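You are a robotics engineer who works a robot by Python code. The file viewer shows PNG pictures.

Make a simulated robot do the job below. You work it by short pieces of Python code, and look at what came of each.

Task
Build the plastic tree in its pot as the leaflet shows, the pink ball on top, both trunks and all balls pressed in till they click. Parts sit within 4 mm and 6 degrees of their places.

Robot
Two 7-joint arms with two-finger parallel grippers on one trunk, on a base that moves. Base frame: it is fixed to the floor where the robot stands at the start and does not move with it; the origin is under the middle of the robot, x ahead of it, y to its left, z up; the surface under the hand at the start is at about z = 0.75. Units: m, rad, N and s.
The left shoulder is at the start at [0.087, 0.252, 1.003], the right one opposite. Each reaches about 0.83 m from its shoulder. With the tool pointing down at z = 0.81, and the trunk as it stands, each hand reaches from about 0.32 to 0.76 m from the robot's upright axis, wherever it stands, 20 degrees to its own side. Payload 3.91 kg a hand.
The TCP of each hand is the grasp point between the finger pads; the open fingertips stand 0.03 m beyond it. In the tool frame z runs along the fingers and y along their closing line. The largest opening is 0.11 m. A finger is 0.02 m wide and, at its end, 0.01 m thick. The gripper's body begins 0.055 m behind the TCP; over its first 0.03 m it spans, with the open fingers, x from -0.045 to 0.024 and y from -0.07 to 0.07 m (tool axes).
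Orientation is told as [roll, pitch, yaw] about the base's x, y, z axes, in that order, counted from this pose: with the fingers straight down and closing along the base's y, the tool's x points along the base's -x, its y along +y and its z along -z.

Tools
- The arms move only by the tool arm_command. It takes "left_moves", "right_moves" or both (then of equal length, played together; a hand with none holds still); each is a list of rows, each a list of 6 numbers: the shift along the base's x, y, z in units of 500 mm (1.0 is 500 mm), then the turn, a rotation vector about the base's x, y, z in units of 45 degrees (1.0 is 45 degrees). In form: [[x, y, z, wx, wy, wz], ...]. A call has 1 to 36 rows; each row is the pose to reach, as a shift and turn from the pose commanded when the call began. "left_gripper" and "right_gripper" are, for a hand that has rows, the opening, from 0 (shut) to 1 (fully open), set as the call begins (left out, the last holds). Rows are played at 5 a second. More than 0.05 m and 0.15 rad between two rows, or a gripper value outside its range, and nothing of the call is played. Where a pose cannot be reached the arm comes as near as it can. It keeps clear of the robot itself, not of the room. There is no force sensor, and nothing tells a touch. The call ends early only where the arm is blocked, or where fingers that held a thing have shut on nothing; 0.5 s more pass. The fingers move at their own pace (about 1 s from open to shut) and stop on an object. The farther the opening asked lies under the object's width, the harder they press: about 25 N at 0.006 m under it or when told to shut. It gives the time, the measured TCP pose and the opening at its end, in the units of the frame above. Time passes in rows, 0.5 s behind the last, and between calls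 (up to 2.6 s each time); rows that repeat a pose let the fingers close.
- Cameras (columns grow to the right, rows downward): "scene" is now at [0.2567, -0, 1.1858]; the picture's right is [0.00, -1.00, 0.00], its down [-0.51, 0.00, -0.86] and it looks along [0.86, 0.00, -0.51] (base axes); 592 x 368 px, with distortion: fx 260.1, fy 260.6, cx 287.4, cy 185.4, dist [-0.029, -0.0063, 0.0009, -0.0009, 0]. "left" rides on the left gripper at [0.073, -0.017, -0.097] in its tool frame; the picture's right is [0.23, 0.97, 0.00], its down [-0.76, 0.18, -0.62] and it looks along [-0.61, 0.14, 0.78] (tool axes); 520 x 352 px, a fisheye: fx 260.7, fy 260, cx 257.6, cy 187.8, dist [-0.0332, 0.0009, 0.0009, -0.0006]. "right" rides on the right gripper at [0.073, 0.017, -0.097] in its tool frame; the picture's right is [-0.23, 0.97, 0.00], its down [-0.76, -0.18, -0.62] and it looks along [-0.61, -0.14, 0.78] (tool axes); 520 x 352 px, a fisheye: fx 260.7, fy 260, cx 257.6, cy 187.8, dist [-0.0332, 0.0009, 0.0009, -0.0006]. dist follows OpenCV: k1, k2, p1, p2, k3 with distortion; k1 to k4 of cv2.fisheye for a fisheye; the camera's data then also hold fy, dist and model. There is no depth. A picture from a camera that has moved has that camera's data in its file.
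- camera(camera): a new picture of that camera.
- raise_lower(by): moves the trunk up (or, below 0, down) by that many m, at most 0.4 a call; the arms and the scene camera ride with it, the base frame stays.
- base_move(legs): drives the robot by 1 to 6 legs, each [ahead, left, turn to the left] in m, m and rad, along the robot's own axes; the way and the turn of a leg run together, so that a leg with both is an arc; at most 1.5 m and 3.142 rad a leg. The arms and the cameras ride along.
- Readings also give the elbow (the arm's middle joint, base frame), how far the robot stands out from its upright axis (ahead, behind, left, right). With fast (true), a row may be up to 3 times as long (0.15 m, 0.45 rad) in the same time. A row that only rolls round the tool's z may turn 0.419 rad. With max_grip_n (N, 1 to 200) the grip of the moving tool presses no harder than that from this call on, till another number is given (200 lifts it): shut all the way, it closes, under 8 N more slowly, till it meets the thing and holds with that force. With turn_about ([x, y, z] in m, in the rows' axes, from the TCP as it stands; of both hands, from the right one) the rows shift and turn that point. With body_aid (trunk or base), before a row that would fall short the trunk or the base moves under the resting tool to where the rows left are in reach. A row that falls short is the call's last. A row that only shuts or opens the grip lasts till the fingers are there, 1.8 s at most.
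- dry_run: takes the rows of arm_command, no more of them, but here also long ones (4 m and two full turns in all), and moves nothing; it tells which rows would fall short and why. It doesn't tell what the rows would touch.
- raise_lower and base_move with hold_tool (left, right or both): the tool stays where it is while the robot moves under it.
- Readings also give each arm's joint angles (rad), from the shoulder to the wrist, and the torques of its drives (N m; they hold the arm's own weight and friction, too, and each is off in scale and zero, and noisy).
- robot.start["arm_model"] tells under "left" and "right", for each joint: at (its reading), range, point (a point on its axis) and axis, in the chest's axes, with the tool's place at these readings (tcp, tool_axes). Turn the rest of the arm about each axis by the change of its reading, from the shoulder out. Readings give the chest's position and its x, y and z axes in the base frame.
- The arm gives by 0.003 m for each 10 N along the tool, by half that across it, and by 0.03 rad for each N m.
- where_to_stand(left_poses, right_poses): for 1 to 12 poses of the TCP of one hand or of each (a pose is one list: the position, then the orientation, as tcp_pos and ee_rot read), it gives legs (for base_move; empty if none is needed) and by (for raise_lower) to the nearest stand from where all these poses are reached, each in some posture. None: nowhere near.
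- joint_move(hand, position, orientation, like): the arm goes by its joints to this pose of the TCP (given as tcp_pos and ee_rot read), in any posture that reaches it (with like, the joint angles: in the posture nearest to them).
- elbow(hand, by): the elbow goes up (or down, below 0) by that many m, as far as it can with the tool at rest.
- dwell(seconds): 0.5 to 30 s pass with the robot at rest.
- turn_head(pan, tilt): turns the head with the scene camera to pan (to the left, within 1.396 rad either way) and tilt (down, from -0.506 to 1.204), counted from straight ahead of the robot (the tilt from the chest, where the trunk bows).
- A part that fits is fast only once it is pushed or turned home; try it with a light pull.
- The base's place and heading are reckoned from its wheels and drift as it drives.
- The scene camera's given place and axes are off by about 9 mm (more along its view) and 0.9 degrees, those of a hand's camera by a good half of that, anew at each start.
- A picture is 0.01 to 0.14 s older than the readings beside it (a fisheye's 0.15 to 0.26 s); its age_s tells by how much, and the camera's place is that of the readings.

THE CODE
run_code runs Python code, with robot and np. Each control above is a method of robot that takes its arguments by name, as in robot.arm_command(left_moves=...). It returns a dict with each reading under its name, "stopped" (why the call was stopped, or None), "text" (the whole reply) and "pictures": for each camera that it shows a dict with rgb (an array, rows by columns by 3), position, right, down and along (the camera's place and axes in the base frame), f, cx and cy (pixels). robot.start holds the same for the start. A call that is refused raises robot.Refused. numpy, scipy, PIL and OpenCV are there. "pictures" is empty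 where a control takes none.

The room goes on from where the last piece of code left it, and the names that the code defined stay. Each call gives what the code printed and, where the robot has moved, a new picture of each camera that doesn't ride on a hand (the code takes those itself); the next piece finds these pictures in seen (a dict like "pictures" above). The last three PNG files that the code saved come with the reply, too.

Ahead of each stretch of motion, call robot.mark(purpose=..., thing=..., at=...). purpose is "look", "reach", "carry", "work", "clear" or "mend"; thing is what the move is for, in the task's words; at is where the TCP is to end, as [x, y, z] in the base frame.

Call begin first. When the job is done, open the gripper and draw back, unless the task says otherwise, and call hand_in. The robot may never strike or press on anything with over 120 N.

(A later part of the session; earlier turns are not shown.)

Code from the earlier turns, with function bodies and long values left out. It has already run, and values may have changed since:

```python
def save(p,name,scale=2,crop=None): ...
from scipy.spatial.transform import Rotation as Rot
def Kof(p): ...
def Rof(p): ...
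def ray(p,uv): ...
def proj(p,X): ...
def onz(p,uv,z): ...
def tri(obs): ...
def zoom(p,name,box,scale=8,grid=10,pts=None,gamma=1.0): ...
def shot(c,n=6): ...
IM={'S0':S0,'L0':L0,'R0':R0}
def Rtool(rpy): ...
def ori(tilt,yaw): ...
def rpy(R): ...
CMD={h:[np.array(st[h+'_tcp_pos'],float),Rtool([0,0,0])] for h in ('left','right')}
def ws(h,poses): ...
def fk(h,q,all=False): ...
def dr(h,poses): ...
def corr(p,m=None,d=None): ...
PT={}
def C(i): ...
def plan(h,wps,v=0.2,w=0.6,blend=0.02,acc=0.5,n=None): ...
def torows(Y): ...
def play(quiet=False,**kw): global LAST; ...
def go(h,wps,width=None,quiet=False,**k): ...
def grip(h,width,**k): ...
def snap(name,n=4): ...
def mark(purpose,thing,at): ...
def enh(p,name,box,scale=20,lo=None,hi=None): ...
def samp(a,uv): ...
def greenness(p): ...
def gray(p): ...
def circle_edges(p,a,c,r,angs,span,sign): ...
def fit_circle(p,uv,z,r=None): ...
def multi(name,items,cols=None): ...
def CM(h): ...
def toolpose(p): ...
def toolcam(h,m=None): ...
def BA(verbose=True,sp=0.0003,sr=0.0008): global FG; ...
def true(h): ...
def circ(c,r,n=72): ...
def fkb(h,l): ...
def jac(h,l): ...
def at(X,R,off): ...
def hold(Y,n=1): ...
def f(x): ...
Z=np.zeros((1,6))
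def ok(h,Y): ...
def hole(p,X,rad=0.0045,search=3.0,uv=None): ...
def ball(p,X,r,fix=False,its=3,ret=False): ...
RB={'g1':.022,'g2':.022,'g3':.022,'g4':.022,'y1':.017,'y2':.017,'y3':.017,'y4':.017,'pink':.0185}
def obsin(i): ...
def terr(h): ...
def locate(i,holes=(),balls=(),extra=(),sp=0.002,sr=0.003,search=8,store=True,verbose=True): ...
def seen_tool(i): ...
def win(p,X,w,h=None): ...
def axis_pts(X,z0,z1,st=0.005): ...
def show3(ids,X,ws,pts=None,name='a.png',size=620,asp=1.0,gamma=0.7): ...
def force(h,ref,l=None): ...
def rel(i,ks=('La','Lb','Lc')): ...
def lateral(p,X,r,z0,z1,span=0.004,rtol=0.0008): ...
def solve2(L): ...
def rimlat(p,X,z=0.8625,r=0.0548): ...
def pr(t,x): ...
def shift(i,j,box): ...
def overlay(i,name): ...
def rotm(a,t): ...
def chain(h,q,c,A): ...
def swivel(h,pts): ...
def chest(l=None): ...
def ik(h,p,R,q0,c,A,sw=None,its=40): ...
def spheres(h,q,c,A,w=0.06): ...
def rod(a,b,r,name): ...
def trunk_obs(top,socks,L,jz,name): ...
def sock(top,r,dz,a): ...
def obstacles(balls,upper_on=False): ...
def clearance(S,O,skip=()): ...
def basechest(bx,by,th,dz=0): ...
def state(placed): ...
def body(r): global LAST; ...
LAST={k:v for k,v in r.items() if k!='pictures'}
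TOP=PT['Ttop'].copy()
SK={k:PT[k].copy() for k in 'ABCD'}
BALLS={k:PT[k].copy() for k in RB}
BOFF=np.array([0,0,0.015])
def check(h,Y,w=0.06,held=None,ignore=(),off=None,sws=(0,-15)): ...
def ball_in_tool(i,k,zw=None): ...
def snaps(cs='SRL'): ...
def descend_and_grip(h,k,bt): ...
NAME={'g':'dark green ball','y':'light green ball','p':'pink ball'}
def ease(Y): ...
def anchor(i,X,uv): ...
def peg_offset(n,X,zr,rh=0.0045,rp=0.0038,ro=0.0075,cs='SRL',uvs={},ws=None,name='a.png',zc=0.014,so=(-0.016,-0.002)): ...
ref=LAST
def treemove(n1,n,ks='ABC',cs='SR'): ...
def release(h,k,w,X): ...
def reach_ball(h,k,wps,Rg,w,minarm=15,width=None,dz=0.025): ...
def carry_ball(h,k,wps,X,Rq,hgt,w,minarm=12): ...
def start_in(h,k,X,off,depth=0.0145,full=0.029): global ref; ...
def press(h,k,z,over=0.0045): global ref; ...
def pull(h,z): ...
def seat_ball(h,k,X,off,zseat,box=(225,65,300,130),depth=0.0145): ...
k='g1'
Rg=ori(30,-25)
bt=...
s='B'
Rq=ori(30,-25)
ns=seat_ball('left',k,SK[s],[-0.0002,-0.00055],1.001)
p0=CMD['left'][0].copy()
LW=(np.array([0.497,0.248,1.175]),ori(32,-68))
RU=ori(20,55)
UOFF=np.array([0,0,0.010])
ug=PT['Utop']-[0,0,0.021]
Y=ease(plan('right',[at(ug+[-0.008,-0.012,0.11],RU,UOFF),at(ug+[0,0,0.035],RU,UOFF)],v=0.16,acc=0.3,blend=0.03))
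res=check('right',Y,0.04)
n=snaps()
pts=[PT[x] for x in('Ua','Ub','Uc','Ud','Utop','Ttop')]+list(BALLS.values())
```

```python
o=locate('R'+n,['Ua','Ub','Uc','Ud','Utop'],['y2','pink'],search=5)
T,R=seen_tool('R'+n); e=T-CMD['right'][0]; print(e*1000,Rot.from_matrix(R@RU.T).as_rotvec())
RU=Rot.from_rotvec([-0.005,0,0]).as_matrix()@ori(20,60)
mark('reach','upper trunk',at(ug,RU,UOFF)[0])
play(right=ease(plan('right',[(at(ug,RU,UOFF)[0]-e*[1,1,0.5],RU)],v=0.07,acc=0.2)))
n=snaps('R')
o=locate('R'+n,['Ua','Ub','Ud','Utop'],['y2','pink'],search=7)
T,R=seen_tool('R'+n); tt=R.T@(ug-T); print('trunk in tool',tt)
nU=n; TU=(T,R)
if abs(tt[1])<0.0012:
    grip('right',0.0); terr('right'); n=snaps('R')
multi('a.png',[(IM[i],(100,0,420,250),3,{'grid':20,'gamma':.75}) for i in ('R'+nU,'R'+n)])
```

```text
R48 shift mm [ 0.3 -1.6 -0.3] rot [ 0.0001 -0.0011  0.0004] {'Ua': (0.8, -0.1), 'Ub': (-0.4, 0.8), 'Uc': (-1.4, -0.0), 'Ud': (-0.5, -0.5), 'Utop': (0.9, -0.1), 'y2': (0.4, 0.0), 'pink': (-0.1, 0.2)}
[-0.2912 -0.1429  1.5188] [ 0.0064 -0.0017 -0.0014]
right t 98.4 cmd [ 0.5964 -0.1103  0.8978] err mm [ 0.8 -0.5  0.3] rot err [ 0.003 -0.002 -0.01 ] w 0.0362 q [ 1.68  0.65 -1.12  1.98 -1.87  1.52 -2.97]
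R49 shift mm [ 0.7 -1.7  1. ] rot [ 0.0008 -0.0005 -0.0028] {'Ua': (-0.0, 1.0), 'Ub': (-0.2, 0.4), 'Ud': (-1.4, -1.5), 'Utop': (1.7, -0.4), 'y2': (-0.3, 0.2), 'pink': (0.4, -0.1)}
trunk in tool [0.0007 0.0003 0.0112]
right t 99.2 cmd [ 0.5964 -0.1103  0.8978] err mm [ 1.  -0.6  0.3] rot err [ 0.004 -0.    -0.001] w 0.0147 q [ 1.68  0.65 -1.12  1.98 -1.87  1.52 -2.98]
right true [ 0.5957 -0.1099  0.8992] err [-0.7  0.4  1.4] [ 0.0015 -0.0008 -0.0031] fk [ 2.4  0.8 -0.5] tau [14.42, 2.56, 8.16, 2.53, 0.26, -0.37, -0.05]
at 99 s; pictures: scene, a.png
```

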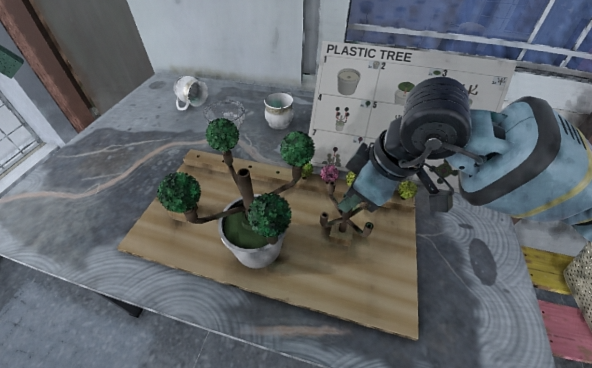

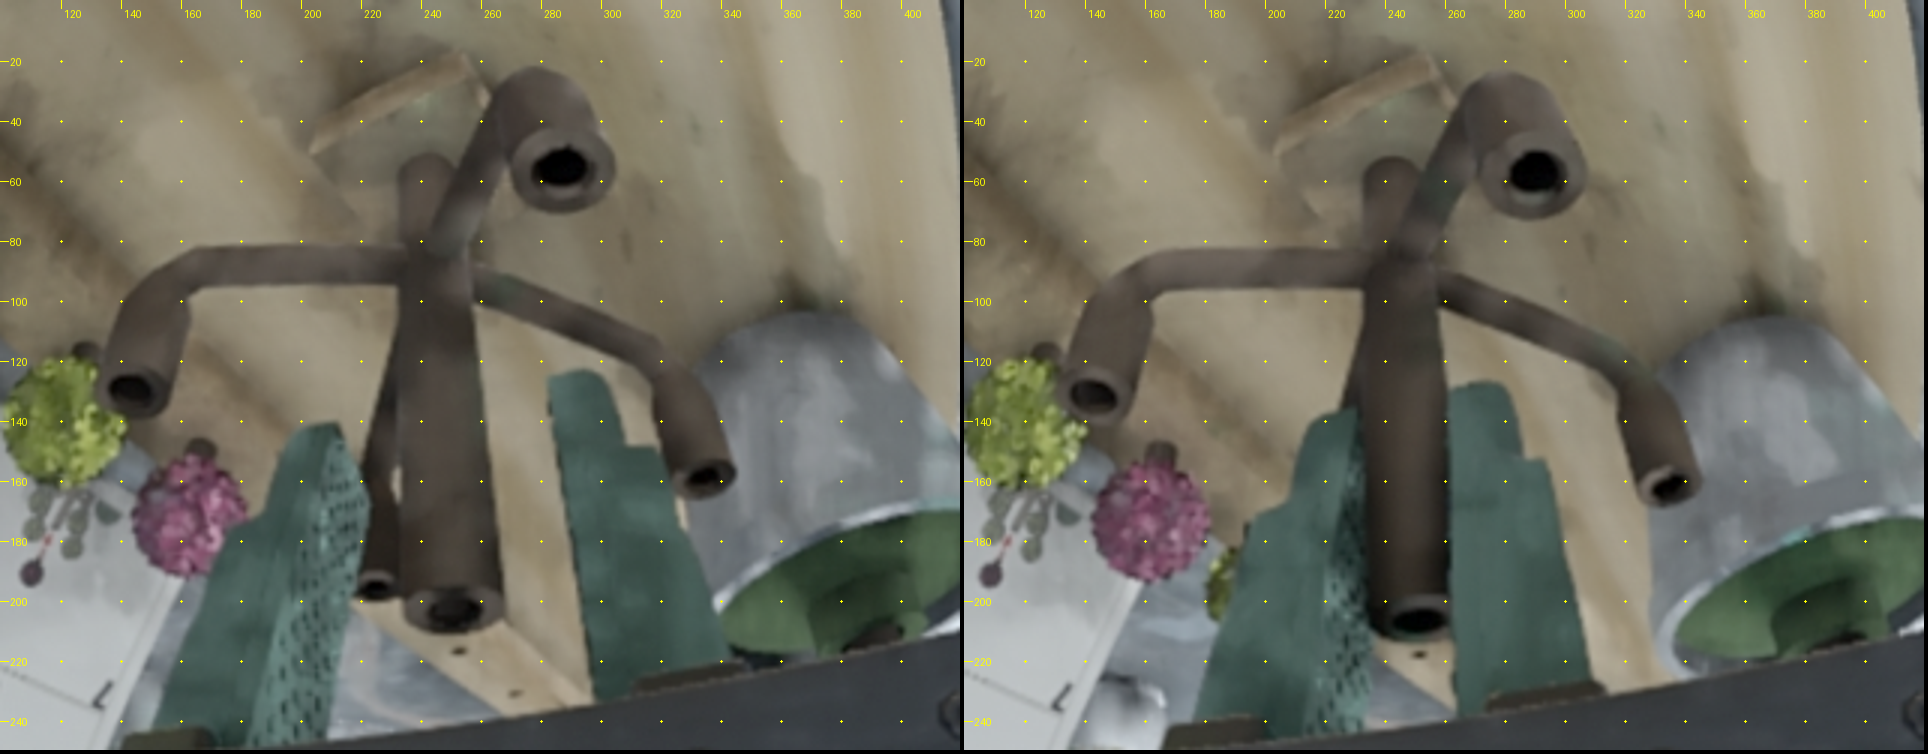

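```python
locate('L48',[],['pink','y2'],extra=[],search=3); locate('S48',['Ua','Ub'],['pink','y4'],search=2,sp=0.0005,sr=0.002)
W={}
for kk,ss in (('g2','A'),('g1','B'),('g4','C'),('g3','D')):
    o=[(C(i),ball(C(i),BALLS[kk],0.025)[0]) for i in ('S48','L48')]; W[ss],e=tri(o); print(ss,W[ss],((W[ss]-BALLS[kk])*1000).round(1),e)
def yaw4(a,b,c,d): return np.degrees(np.arctan2(*(a-c)[1::-1])),np.degrees(np.arctan2(*(b-d)[1::-1]))-90
print('lower',yaw4(*[W[x] for x in 'ABCD']),np.mean(list(W.values()),0),'upper',yaw4(PT['Uc'],PT['Ua'],PT['Ub'],PT['Ud']))
p0=CMD['right'][0].copy(); gu0=p0.copy(); dxy=np.r_[(TOP-PT['Utop'])[:2],0]
Rm=Rot.from_rotvec([0,0,-0.07]).as_matrix()@RU
UP=None
Y=ease(plan('right',[(p0+[0,0,0.05],RU),(p0+[-0.004,-0.005,0.235],Rm),(p0+0.4*dxy+[0,0,0.272],Rm),(p0+dxy+[0,0,0.262],RU),(p0+dxy+[0,0,0.2235],RU)],v=0.16,acc=0.25,blend=0.03))
res=check('right',Y,0.015); assert res['arm'][0]>15
U=trunk_obs(PT['Utop'],{x:PT[x] for x in('Ua','Ub','Uc','Ud')},0.135,0.08,'U'); O=obstacles(BALLS,None)
print([clearance((np.array([u[0] for u in U])+y[:3],np.array([u[1] for u in U]),[u[2] for u in U]),O)[0] for y in Y])
mark('carry','upper trunk',p0+dxy+[0,0,0.189])
play(right=Y)
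n=snaps(); terr('right')
off,cams=peg_offset(n,TOP,(0.016,0.03),rh=0.0058,ro=0.009,rp=0.005,so=(-0.012,-0.001))
save(IM['L'+n],'b.png',1.5)
```

```text
L48 shift mm [ 0.6 -0.1  0.2] rot [-0.0004 -0.0007  0.0009] {'pink': (-0.4, -0.1), 'y2': (0.5, 0.1)}
S48 shift mm [-0.   0.2  0. ] rot [ 0.0012 -0.0003  0.001 ] {'Ua': (-0.5, 0.4), 'Ub': (0.0, -0.2), 'pink': (0.0, -0.3), 'y4': (0.1, 0.0)}
A [0.6487 0.1063 0.9896] [ 1.3 -1.5  2.8] [array([ 0.1, -0.5]), array([-0.2, -0.5])]
B [0.5301 0.1424 0.9891] [2.5 0.2 2.6] [array([ 0.2, -0.7]), array([-0.4, -0.7])]
C [0.4935 0.0235 0.9896] [0.2 0.6 3. ] [array([ 0.2, -0.7]), array([-0.3, -0.5])]
D [ 0.6127 -0.0124  0.9898] [-0.5 -0.3  3. ] [array([ 0.1, -0.5]), array([-0.1, -0.4])]
lower (np.float64(28.08894947298551), np.float64(28.08168132778404)) [0.5713 0.065  0.9895] upper (np.float64(28.528945538709916), np.float64(28.754897633126248))
clear {'arm': (48, 'body', 'g3', 0), 'fingers': (54, 'finger', 'g3', 4), 'held': (999,)} rows 19 qmax [2.25 0.66 1.12 1.99 1.92 2.01 3.  ] q4min 1.53
[54, 55, 47, 43, 33, 33, 42, 60, 65, 52, 38, 32, 32, 43, 40, 23, 9, 5, 4]
right t 103.2 cmd [0.5694 0.0627 1.1213] err mm [ 2.4  0.4 -1. ] rot err [ 0.009 -0.001 -0.005] w 0.0147 q [ 2.27  0.13 -1.16  1.59 -1.53  1.68 -2.69]
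right true [0.57   0.063  1.1219] err [0.5 0.2 0.6] [ 0.0084 -0.0006 -0.0076] fk [ 2.1  0.3 -1.7] tau [15.27, 2.99, 8.06, -0.31, 0.29, -0.39, -0.09]
peg [-0.93  2.09] [(0.75, 5.4, -1.51), (2.65, 5.5, 0.54), (1.0, 5.6, 0.96)]
socket wall [-1.08 -0.47] [(-0.15, 8.4, 0.04), (0.45, 9.6, -0.01), (-1.2, 9.2, -0.02)]
dirs [array([-0.25,  0.97]), array([-0.73,  0.69]), array([0.91, 0.42])] [np.float64(1.38), np.float64(0.8), np.float64(1.45)]
at 103 s; pictures: scene, a.png, b.png
```

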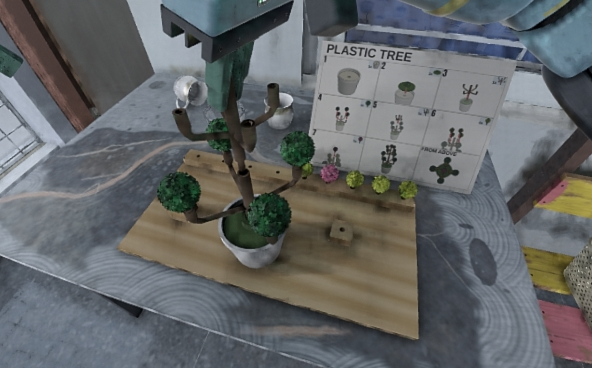

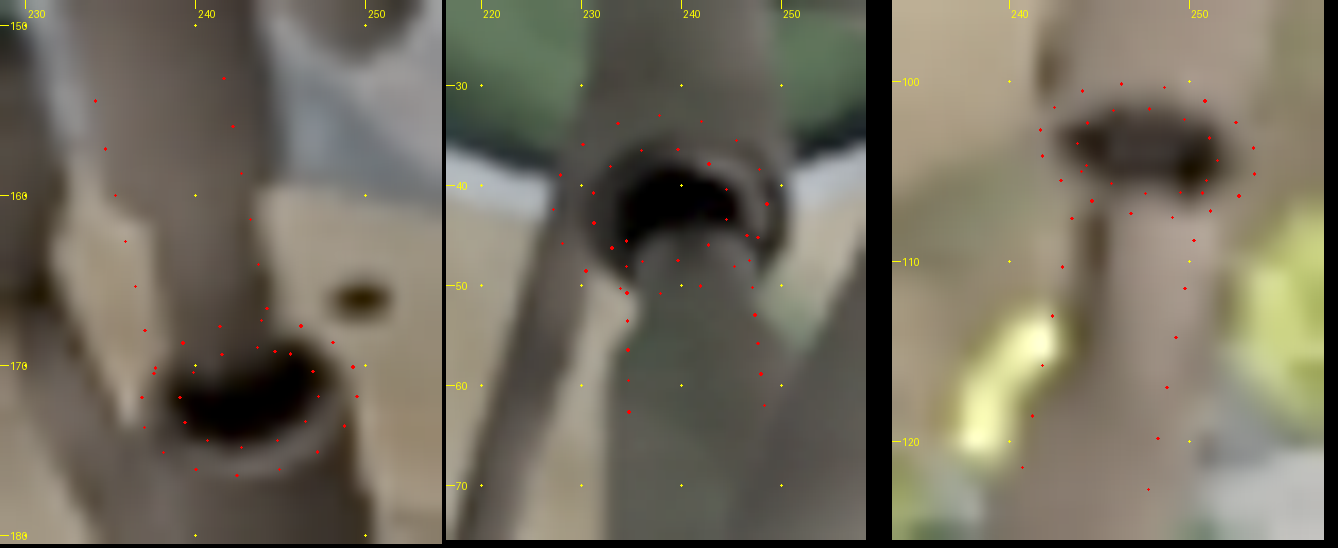

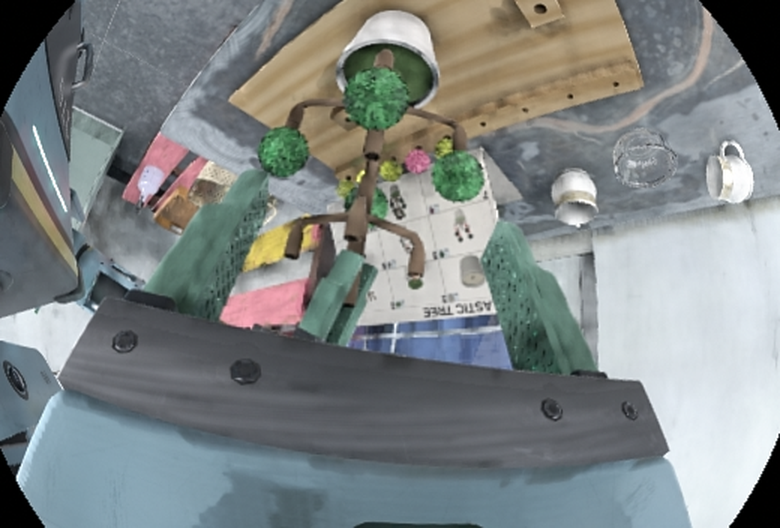

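```python
def stretch(p,box):
    x0,y0,x1,y1=box; a=p['rgb'].astype(float); sub=a[max(y0,0):y1,x0:x1]; lo,hi=np.percentile(sub,2),np.percentile(sub,88)
    return np.clip((a-lo)/(hi-lo)*235,0,255)
for c in 'SRL': snap(c+n,10)
bx={'S':(226,140,258,190),'R':(220,18,262,84),'L':(231,85,263,135)}
multi('a.png',[(stretch(IM[c+n],bx[c]),bx[c],{'S':20,'R':15,'L':20}[c],{'gamma':0.9,'grid':5}) for c in 'SRL'])
```

```text
at 103 s; pictures: a.png
```

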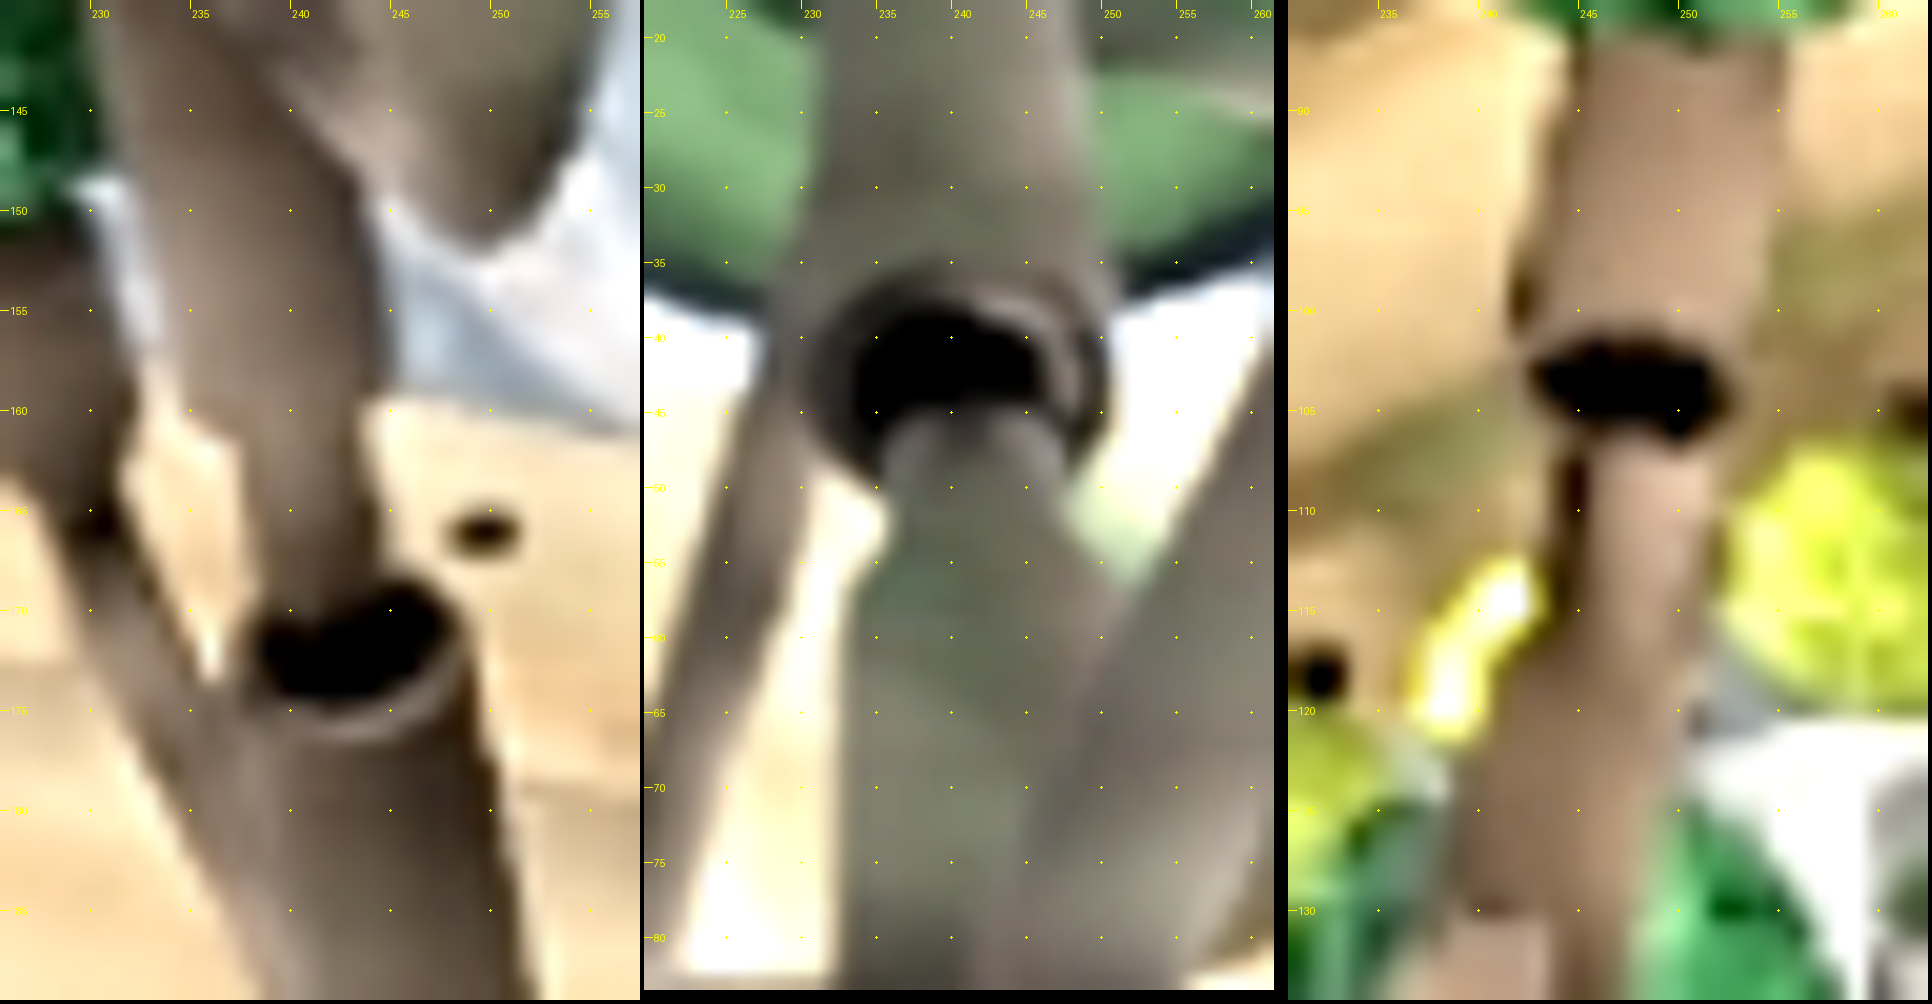

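```python
def lat_uv(p,X,uv):
    v=np.r_[(X-p['position'])[:2],0]; D=np.linalg.norm(v); v/=D; nn=np.array([-v[1],v[0],0]); d=ray(p,uv)[0]
    Pw=p['position']+d*D/(d@v); return nn[:2],(Pw-X)@nn,(Pw-X)[2],np.linalg.norm(X-p['position'])/260
cams={c:anchor(c+n,TOP,uv) for c,uv in {'S':(243.1,172.2),'R':(239.7,42.7),'L':(247.6,103.8)}.items()}
pr('peg',solve2([lat_uv(cams[c],TOP,uv) for c,uv in {'S':(240.95,165),'R':(241.5,49.5),'L':(247.9,110)}.items()]))
pr('stem',solve2([lat_uv(cams[c],TOP,uv) for c,uv in {'S':(239.35,155),'L':(244.9,122)}.items()]))
pr('lower',solve2([lat_uv(cams[c],TOP,uv) for c,uv in {'S':(245.8,185),'L':(249.65,90),'R':(240,25)}.items()]))
print('tip',tri([(cams['S'],(241.3,168)),(cams['R'],(241.5,49.6)),(cams['L'],(248.1,108.2))])[0]-TOP)
d=CMD['right'][0]-gu0; H={}
for kk,cs in (('Ua','SRL'),('Ub','SR'),('Ud','SR'),('Uc','L')):
    o=[(cams[c],hole(cams[c],PT[kk]+d,0.0035,search=7 if c=='R' else 3.5)) for c in cs]
    if len(o)>1: H[kk],e=tri(o); print(kk,H[kk],((H[kk]-PT[kk]-d)*1000).round(1),e)
print('centre',((H['Ua']+H['Ud'])/2-TOP)*1000,'yaw',np.degrees(np.arctan2(*(H['Ua']-H['Ud'])[1::-1]))-90)
```

```text
peg [0.8 2.1] [(1.0, 14.5, -0.83), (1.16, 13.6, 0.33), (2.15, 11.4, 0.54)]
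stem [0.86 0.76] [(0.52, 32.8, 0.0), (1.1, 33.4, -0.0)]
lower [-1.41 -0.13] [(-0.3, -27.6, -0.52), (-1.0, -27.9, 0.33), (1.15, -43.2, 0.21)]
tip [0.0008 0.002  0.0086]
Ua [0.5436 0.1134 1.0998] [-0.8  0.6  0.6] [array([-0.6, -0.9]), array([-0.9, -0.6]), array([-0.5, -0.5])]
Ub [0.5233 0.0417 1.0982] [-0.6  2.8 -0.7] [array([-0.1, -0.1]), array([-0.2, -0.4])]
Ud [0.5986 0.0204 1.0967] [ 2.1  2.6 -2.2] [array([-0., -0.]), array([-0.1, -0.1])]
centre [  0.2634   1.4111 116.7268] yaw 30.578830841898963
at 103 s; pictures: none, as the robot has not moved
```

```python
NAME['U']='upper trunk'
def start_in(h,k,X,off,depth=0.0145,full=0.029):
    global ref
    ref=LAST; R=CMD[h][1]; p1=CMD[h][0]-np.r_[off,0]
    mark('carry',NAME[k[0]],p1+[0,0,-full])
    play(**{h:ease(plan(h,[(p1+[0,0,-0.003],R),(p1+[0,0,-depth],R)],v=0.025,acc=0.08,blend=0.002))},quiet=True)
    terr(h); F=force(h,ref); print('F',F)
    n=snaps()
    if k in RB: print(n,ball_in_tool(h[0].upper()+n,k))
    return n,F
n0=n; z0=CMD['right'][0][2]
n1,F=start_in('right','U',TOP,[0.0003,0.0016],0.0145)
multi('a.png',[(stretch(IM[c+n1],bx[c]),bx[c],{'S':10,'R':8,'L':10}[c],{'gamma':0.9,'grid':10}) for c in 'SRL'])
```

```text
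right true [0.5676 0.0615 1.1082] err [-1.5  0.4  1.5] [ 0.009  -0.0033 -0.0048] fk [ 1.3  0.8 -1. ] tau [15.28, 3.61, 8.26, -0.43, 0.0, 0.02, -0.11]
F [-0.7  1.9 -0.4]
at 105 s; pictures: scene, a.png
```

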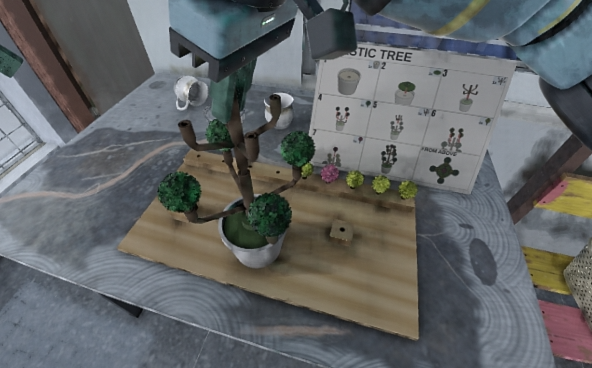

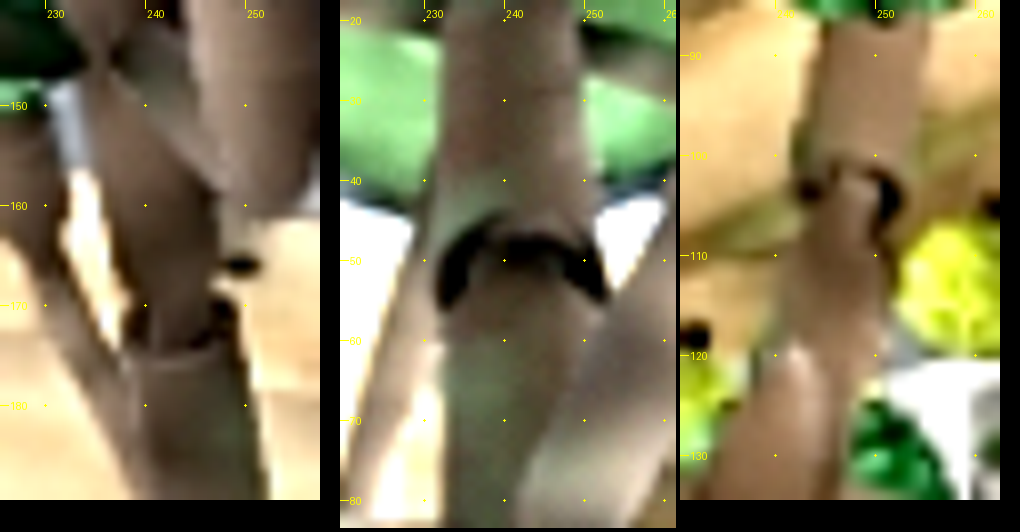

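```python
def press(h,k,z,over=0.0045):
    global ref
    ref=LAST; R=CMD[h][1]; p2=np.r_[CMD[h][0][:2],z-over]
    mark('work',NAME[k[0]],p2+[0,0,over])
    play(**{h:ease(plan(h,[(p2,R)],v=0.025,acc=0.08))},quiet=True)
    T,_=terr(h); F=force(h,ref); print('F',F)
    n=snaps()
    if k in RB: print(n,ball_in_tool(h[0].upper()+n,k))
    return n,F,T
n2,F,T=press('right','U',z0-0.029,0.0115)
multi('a.png',[(stretch(IM[c+n2],bx[c]),bx[c],{'S':10,'R':8,'L':10}[c],{'gamma':0.9,'grid':10}) for c in 'SRL'])
print(shift('R'+n1,'R'+n2,(268,40,308,75)))
```

```text
right true [0.5679 0.0611 1.0948] err [-1.2 -0.  14. ] [ 0.019  -0.0113 -0.0098] fk [-0.6  2.  10.5] tau [6.39, 1.4, -1.44, 1.71, 1.39, 2.03, -0.08]
F [ 4.3  2.  24.7]
[0.5  3.34]
at 107 s; pictures: scene, a.png
```

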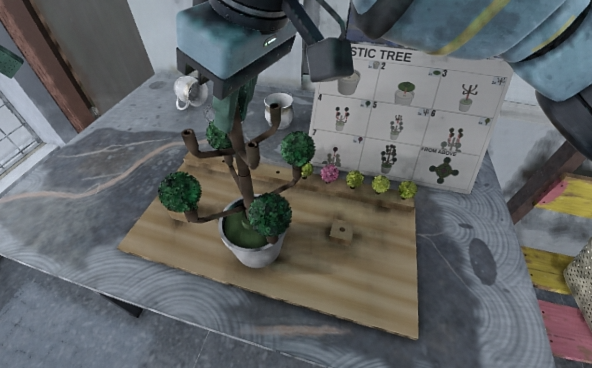

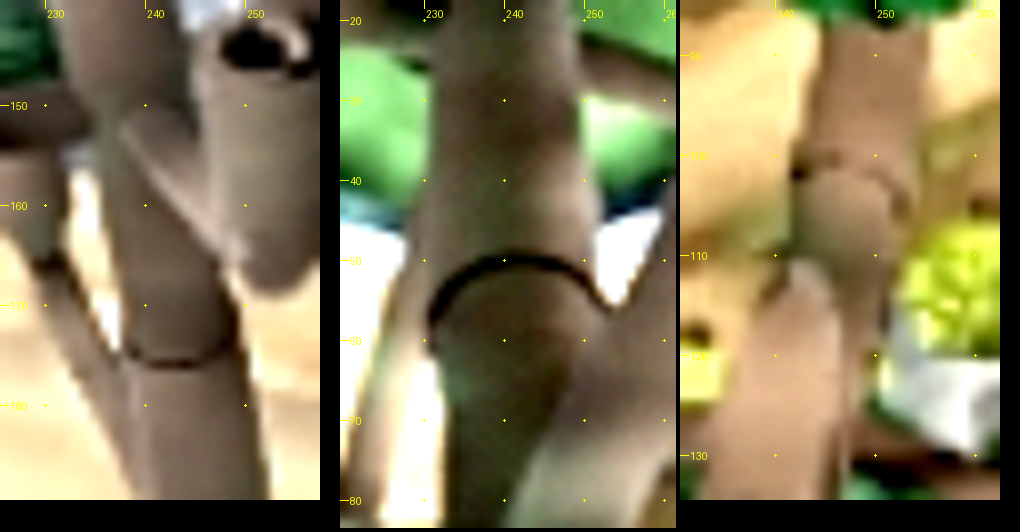

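```python
n3,F=pull('right',1.0962)
multi('a.png',[(stretch(IM[c+n3],bx[c]),bx[c],{'S':10,'R':8,'L':10}[c],{'gamma':0.9,'grid':10}) for c in 'SRL'])
ub=win(C('L'+n2),sock(TOP,0.0545,0.075,28.5),12); lb=win(C('L'+n2),BALLS['g2'],22)
print('upper',shift('L'+n2,'L'+n3,ub),'lower',shift('L'+n2,'L'+n3,lb))
```

```text
right true [0.5687 0.0615 1.0946] err [-0.4  0.4 -1.6] [ 0.0071 -0.0006 -0.0044] fk [ 2.  -0.2 -3.2] tau [18.6, 2.6, 10.21, -0.66, -0.33, -0.33, -0.11]
F [-0.1 -0.9 -6.3]
upper [-0.14 -0.  ] lower [-0.29 -0.26]
at 108 s; pictures: scene, a.png
```

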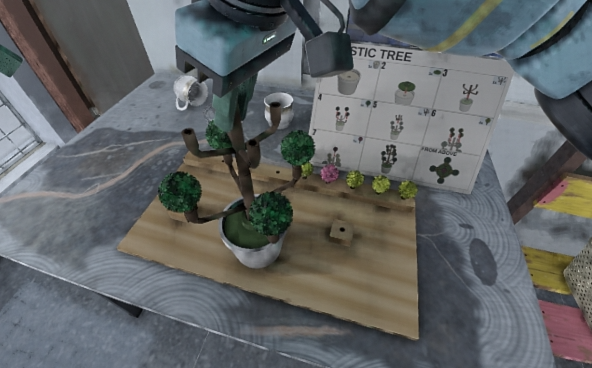

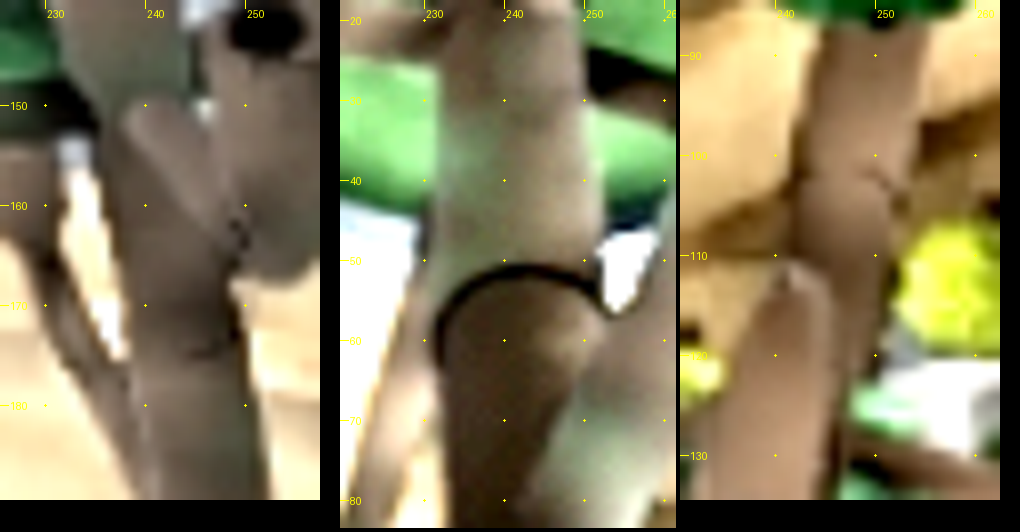

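```python
UT=np.r_[TOP[:2],1.106]; US={x:sock(UT,0.0545,-0.035,28.5+90*m) for m,x in enumerate('abcd')}
for kk,ss in (('g2','A'),('g1','B'),('g4','C'),('g3','D')): BALLS[kk]=W[ss]-[0,0,0.001]
def obstacles(balls,upper_on=True):
    o=trunk_obs(TOP,SK,0.13,0.085,'Ltrunk')+[(np.r_[TOP[:2],0.815],0.062,'pot')]+[(x,0.008,'pot') for x in circ(np.r_[TOP[:2],0.858],0.055,24)]
    o+=trunk_obs(UT,US,0.12,0.085,'Utrunk')
    a=np.array([0.8144,-0.045,0.755]); u=np.array([0.7136,-0.45,0.755])-a; v=np.array([0.9678,-0.0807,1.014])-a
    o+=[(a+u*i+v*j,0.006,'leaflet') for i in np.linspace(0,1,22) for j in np.linspace(0,1,15)]
    for k,X in balls.items(): o.append((X,RB[k],k))
    return np.array([s[0] for s in o]),np.array([s[1] for s in o]),[s[2] for s in o]
mark('clear','upper trunk',CMD['right'][0]); grip('right',0.047,quiet=True)
k='y1'; Rg=ori(30,45); p0=CMD['right'][0].copy()
n,bt=reach_ball('right',k,[(p0+[0,0,0.065],RU),at((0.70,-0.02,1.14),ori(27,48),BOFF),at(BALLS[k]+[0,0,0.2],Rg,BOFF)],Rg,0.047)
locate('S'+n,[],['y4'],sp=0.0005,sr=0.001)
pts=list(US.values())+[UT]+list(BALLS.values())
multi('a.png',[(IM['S'+n],(150,60,330,250),4,{'pts':proj(C('S'+n),pts),'grid':20,'gamma':.8}),(IM['L'+n],(160,30,340,220),4,{'pts':proj(C('L'+n),pts),'grid':20,'gamma':.8})])
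```

```text
clear {'arm': (11, 'body', 'g3', 14), 'fingers': (8, 'finger', 'y1', 17), 'held': (999,)} rows 19 qmax [2.34 0.4  1.41 1.64 2.1  1.91 2.98] q4min 1.35
Traceback (most recent call last):
  File "code66", line 13, in <module>
    n,bt=reach_ball('right',k,[(p0+[0,0,0.065],RU),at((0.70,-0.02,1.14),ori(27,48),BOFF),at(BALLS[k]+[0,0,0.2],Rg,BOFF)],Rg,0.047)
         ~~~~~~~~~~^^^^^^^^^^^^^^^^^^^^^^^^^^^^^^^^^^^^^^^^^^^^^^^^^^^^^^^^^^^^^^^^^^^^^^^^^^^^^^^^^^^^^^^^^^^^^^^^^^^^^^^^^^^^^^^
  File "code50", line 8, in reach_ball
    assert res['arm'][0]>=minarm and res['fingers'][0]>=1
           ^^^^^^^^^^^^^^^^^^^^^^^^^^^^^^^^^^^^^^^^^^^^^^
AssertionError
at 108 s; pictures: scene
```

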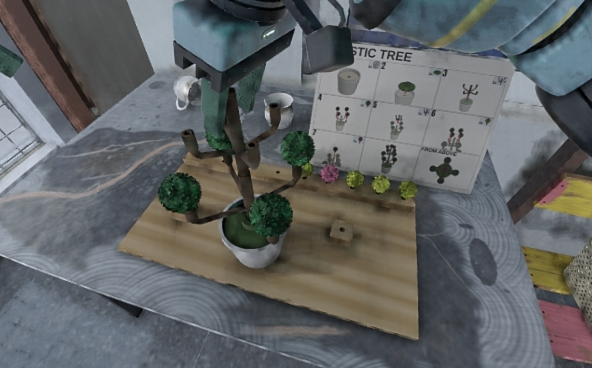

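```python
c,A=chest(); print(np.degrees(swivel('right',chain('right',LAST['right_joint angles'],c,A)[2])))
for t_,y_ in ((30,45),(25,45),(22,42),(30,40),(15,40)):
    Rg=ori(t_,y_)
    wps=[(p0+[0,0,0.065],RU),at((0.71,-0.03,1.14),ori(t_,y_),BOFF),at(BALLS[k]+[0.018,-0.018,0.2],Rg,BOFF),at(BALLS[k]+[0.014,-0.012,0.085],Rg,BOFF),at(BALLS[k]+[0,0,0.04],Rg,BOFF),at(BALLS[k],Rg,BOFF)]
    Y=plan('right',wps,v=0.18,acc=0.3,blend=0.02); print(t_,y_,end=' '); check('right',Y,0.047); print(ok('right',Y)[:150])
```

```text
-11.500705036068211
30 45 clear {'arm': (21, 'body', 'g3', 15), 'fingers': (5, 'finger', 'y1', 17), 'held': (999,)} rows 19 qmax [2.34 0.4  1.42 1.64 2.13 1.91 3.  ] q4min 1.34
every row is in reach
25 45 clear {'arm': (21, 'wrist', 'g3', 17), 'fingers': (4, 'finger', 'y1', 17), 'held': (999,)} rows 19 qmax [2.34 0.35 1.42 1.64 2.1  1.91 3.  ] q4min 1.25
every row is in reach
22 42 clear {'arm': (16, 'wrist', 'g3', 18), 'fingers': (5, 'finger', 'y1', 17), 'held': (999,)} rows 19 qmax [2.35 0.32 1.42 1.64 2.11 1.91 3.  ] q4min 1.21
every row is in reach
30 40 clear {'arm': (16, 'wrist', 'g3', 17), 'fingers': (5, 'finger', 'y1', 17), 'held': (999,)} rows 19 qmax [2.34 0.4  1.43 1.64 2.19 1.91 2.91] q4min 1.36
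every row is in reach
15 40 clear {'arm': (20, 'wrist', 'g3', 18), 'fingers': (5, 'finger', 'y1', 17), 'held': (999,)} rows 19 qmax [2.37 0.24 1.43 1.64 2.08 1.93 3.  ] q4min 1.06
every row is in reach
at 108 s; pictures: scene
```

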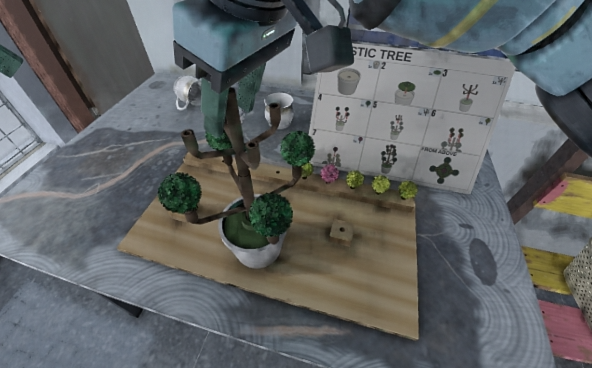

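```python
def reach_ball(h,k,wps,Rg,w,minarm=15,dz=0.025):
    Y=ease(plan(h,wps+[at(BALLS[k]+[0,0,0.05],Rg,BOFF),at(BALLS[k]+[0,0,dz],Rg,BOFF)],v=0.17,acc=0.28,blend=0.03))
    res=check(h,Y,w)
    assert res['arm'][0]>=minarm and res['fingers'][0]>=1
    mark('reach',NAME[k[0]],at(BALLS[k],Rg,BOFF)[0])
    play(**{h:Y})
    n=snaps(); terr(h)
    bt,b=ball_in_tool(h[0].upper()+n,k,BALLS[k][2]); print(n,bt,b,((CMD[h][0]+Rg@bt-BALLS[k])*1000).round(1))
    res=check(h,plan(h,[at(BALLS[k],Rg,BOFF)]),w,sws=(0,)); assert res['arm'][0]>=10
    return n,bt
Rg=ori(30,45)
n,bt=reach_ball('right',k,[(p0+[0,0,0.065],RU),at((0.71,-0.03,1.14),Rg,BOFF),at(BALLS[k]+[0.02,-0.02,0.2],Rg,BOFF),at(BALLS[k]+[0.016,-0.014,0.09],Rg,BOFF)],Rg,0.047)
locate('S'+n,[],['y4'],sp=0.0005,sr=0.001) if False else None
pts=list(US.values())+[UT]+list(BALLS.values())
multi('a.png',[(IM['S'+n],(150,60,330,250),4,{'pts':proj(C('S'+n),pts),'grid':20,'gamma':.8}),(IM['L'+n],(160,30,340,220),4,{'pts':proj(C('L'+n),pts),'grid':20,'gamma':.8})])
save(IM['R'+n],'b.png',1.3)
```

```text
clear {'arm': (20, 'body', 'g3', 17), 'fingers': (8, 'finger', 'y1', 19), 'held': (999,)} rows 21 qmax [2.34 0.4  1.41 1.64 2.1  1.9  3.  ] q4min 1.33
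right t 112.9 cmd [ 0.7401 -0.042   0.8512] err mm [ 1.3  0.1 -1.2] rot err [-0.     0.    -0.001] w 0.0466 q [ 1.79  0.38 -1.34  1.4  -1.98  1.12 -2.92]
right true [ 0.7396 -0.0403  0.8519] err [-0.5  1.7  0.6] [ 0.001  -0.0023 -0.0026] fk [ 1.4  0.3 -0.3] tau [17.78, 0.8, 8.56, 2.71, 0.23, -0.61, -0.06]
55 [0.0135 0.0011 0.036 ] (array([246.8974, 120.5497]), np.float64(0.018591271650810186), 60) [-1.6 -0.1  0. ]
clear {'arm': (25, 'wrist', 'g3', 1), 'fingers': (5, 'finger', 'y1', 1), 'held': (999,)} rows 3 qmax [1.78 0.38 1.36 1.41 2.01 1.12 2.93] q4min 1.39
at 113 s; pictures: scene, a.png, b.png
```

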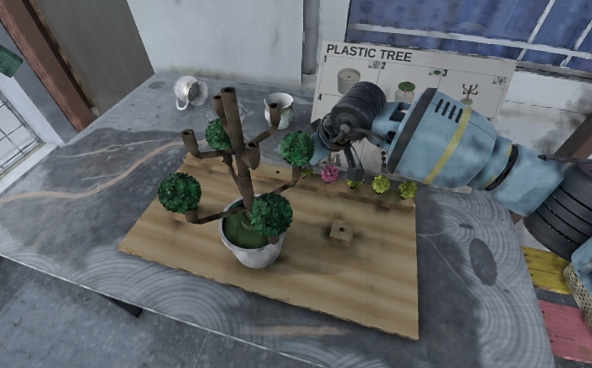

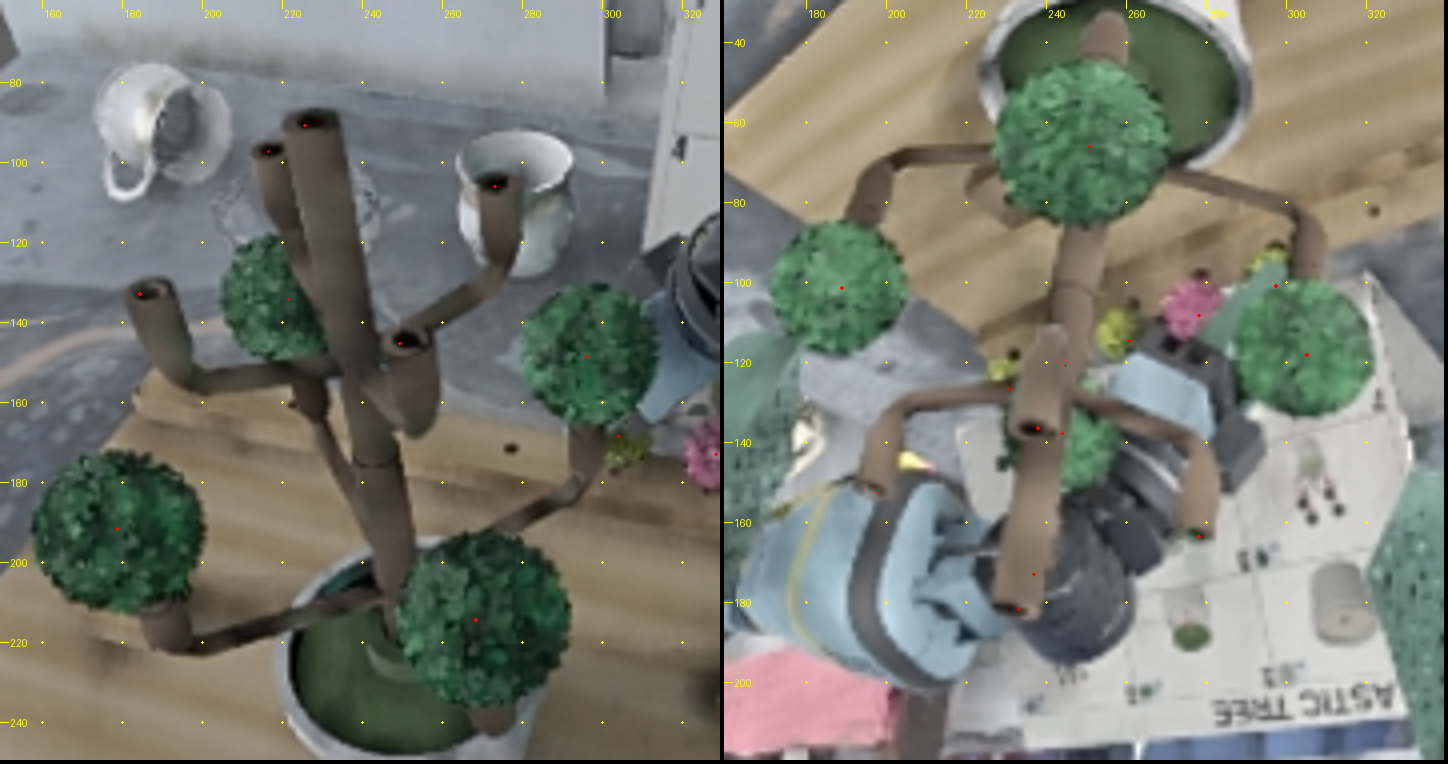

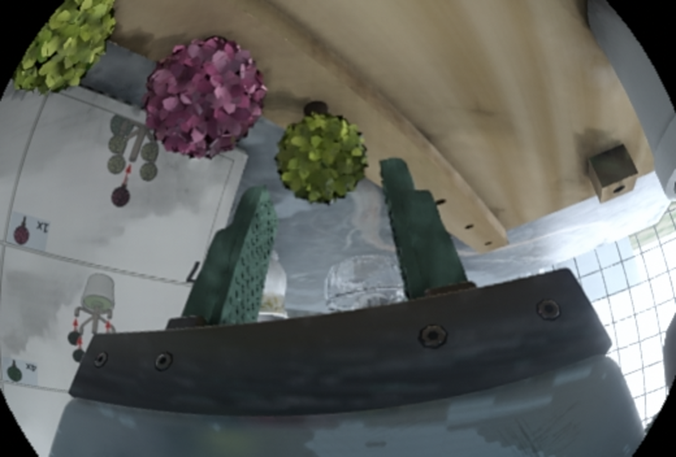

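```python
for kk,ss in (('g2','A'),('g1','B'),('g4','C'),('g3','D')): PT['w'+ss]=W[ss]; RB['w'+ss]=0.025
locate('L'+n,[],['wA','wB','wC']); locate('S'+n,[],['wB','wC','wD'],sp=0.0005,sr=0.001)
for x,X in list(US.items())+[('top',UT)]:
    uS=hole(C('S'+n),X,0.0035,search=3)
    if x!='d':
        X2,e=tri([(C('S'+n),uS),(C('L'+n),hole(C('L'+n),X,0.0035,search=2.5))])
    else: X2=onz(C('S'+n),[uS],US['a'][2])[0]
    print(x,X2,((X2-X)*1000).round(1),e)
    if np.abs(X2-X).max()<0.003:
        if x=='top': UT=X2
        else: US[x]=X2
print(yaw4(*[US[x] for x in 'abcd']))
descend_and_grip('right',k,bt)
s='a'; Rq=ori(30,45); p0=CMD['right'][0].copy()
n=carry_ball('right',k,[(p0+[0,0,0.045],Rg),(p0+[0.016,-0.014,0.09],Rg),(p0+[0.02,-0.02,0.2],Rg),at((0.72,0.0,1.17),Rg,BOFF)],US[s],Rq,0.057,0.038)
off,cams=peg_offset(n,US[s],(0.014,0.022),rh=0.0036,ro=0.0067,rp=0.003)
```

```text
L55 shift mm [1.9 0.5 1.7] rot [ 0.0005 -0.003  -0.0015] {'wA': (-0.0, 0.3), 'wB': (0.3, 0.1), 'wC': (-0.3, -0.5)}
S55 shift mm [0.3 1.  0.3] rot [ 0.0009 -0.0005  0.0002] {'wB': (-0.1, -0.9), 'wC': (-0.6, 0.1), 'wD': (0.0, 0.1)}
a [0.6198 0.0917 1.072 ] [1.1 0.2 1. ] [array([ 0. , -0.4]), array([-0.1, -0.3])]
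b [0.5453 0.1126 1.0726] [ 0.5 -0.8  1.6] [array([ 0.1, -0.8]), array([-0.3, -0.7])]
c [0.5241 0.0385 1.0716] [ 1.2 -1.   0.6] [array([-0. ,  0.1]), array([0. , 0.1])]
d [0.5982 0.0191 1.072 ] [1.4 1.5 1. ] [array([-0. ,  0.1]), array([0. , 0.1])]
top [0.5704 0.0635 1.108 ] [-0.5 -2.   2. ] [array([-0. ,  0.2]), array([0. , 0.1])]
(np.float64(29.08977965169666), np.float64(29.4946895410785))
before closing 56 [ 0.0011 -0.0007  0.0144] (array([247.9619, 161.1348]), np.float64(0.01853320683252705), 62)
width 0.0365
right true [ 0.7379 -0.041   0.8271] err [-1.   0.6  0.8] [ 0.0021 -0.0015 -0.0053] fk [ 1.1  0.4 -0.2] tau [17.81, 1.08, 8.29, 2.89, 0.29, -0.53, -0.04]
held 57 [-0.0006 -0.001   0.0145] (array([248.1359, 163.8319]), np.float64(0.01859656413115421), 52)
clear {'arm': (20, 'body', 'g3', 3), 'fingers': (10, 'finger', 'pink', 0), 'held': (9, 'stem', 'a', 19)} rows 21 qmax [2.34 0.39 1.36 1.51 2.12 1.84 3.  ] q4min 1.2
right t 119.4 cmd [0.6145 0.0864 1.142 ] err mm [2.2 0.4 0.8] rot err [ 0.003 -0.003 -0.002] w 0.0365 q [ 2.31  0.1  -1.19  1.5  -1.7   1.56 -2.5 ]
right true [0.6149 0.0875 1.1424] err [0.4 1.1 0.4] [ 0.0006 -0.0015 -0.0025] fk [2.3 0.6 0.4] tau [15.73, 2.92, 8.1, -0.62, 0.15, -0.44, -0.07]
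58 [-0.0004 -0.0009  0.0146] (array([248.3484, 163.4502]), np.float64(0.01862037726192302), 56)
peg [3.7  1.52] [(0.25, 2.8, -0.14), (-0.85, 2.7, 0.02), (3.95, 3.2, 0.04)]
socket wall [-0.25  0.07] [(1.15, 6.1, 1.01), (-0.0, 6.8, -0.21), (-0.45, 6.8, -0.28)]
dirs [array([-0.29,  0.96]), array([-0.57,  0.82]), array([0.82, 0.57])] [np.float64(1.37), np.float64(0.58), np.float64(1.3)]
at 119 s; pictures: scene, a.png
```

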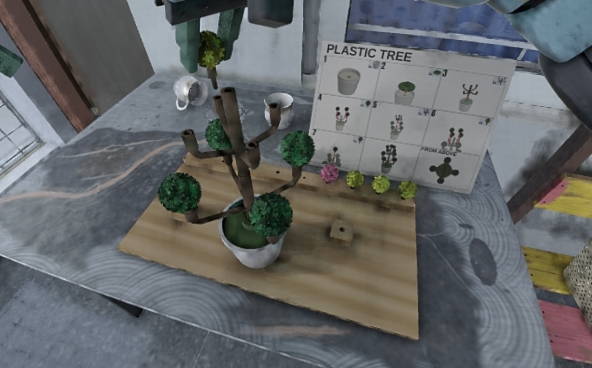

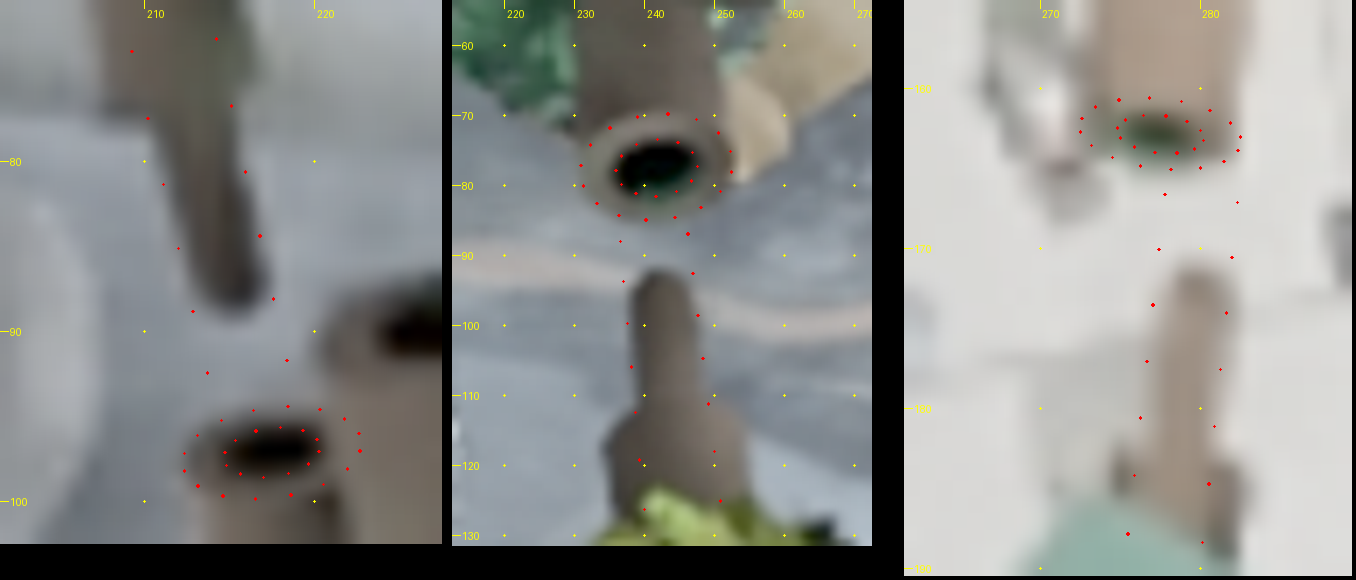

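```python
X=US[s]
def lat2(p,X,r,z0,z1,span=0.007): return lateral(p,X,r,X[2]+z0,X[2]+z1,span=span,rtol=0.0006)
pr('peg',solve2([lat2(cams[c],X,0.003,0.015,0.021) for c in 'SRL']))
pr('peg up',solve2([lat2(cams[c],X,0.003,0.020,0.025) for c in 'SRL']))
pr('collar',solve2([lat2(cams[c],X,0.0058,0.030,0.034) for c in 'SRL']))
t,e=tri([(cams['S'],(215.1,87.9)),(cams['R'],(242.4,95.0)),(cams['L'],(280.1,172))]); print('tip',(t-X)*1000,e)
t,e=tri([(cams['S'],(211.9,76.2)),(cams['R'],(244.3,117.3)),(cams['L'],(278.9,184))]); print('collar',(t-X)*1000,e)
t,e=tri([(cams[c],ball(cams[c],X+[0.004,0.002,0.057],0.0185)[0]) for c in 'SR']); print('ball',(t-X)*1000,e)
```

```text
peg [4.17 1.86] [(0.2, 2.8, -0.38), (-0.8, 2.7, 0.07), (4.6, 3.2, 0.11)]
peg up [4.06 1.76] [(0.3, 2.9, -0.22), (-0.85, 2.8, 0.04), (4.4, 2.9, 0.06)]
collar [4.12 1.74] [(0.25, 5.4, -0.23), (-0.9, 5.5, 0.04), (4.45, 5.4, 0.07)]
tip [ 4.0237  1.6421 11.4153] [array([-0.2, -0.6]), array([-0.4,  0.2]), array([-0.2, -0.6])]
collar [ 4.1249  1.897  27.9328] [array([ 0. , -1.6]), array([ 0.2, -1. ]), array([-0.1, -1. ])]
ball [ 2.6926 -0.2584 58.6423] [array([-0.6, -0.8]), array([-0.9, -1.8])]
at 119 s; pictures: none, as the robot has not moved
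```

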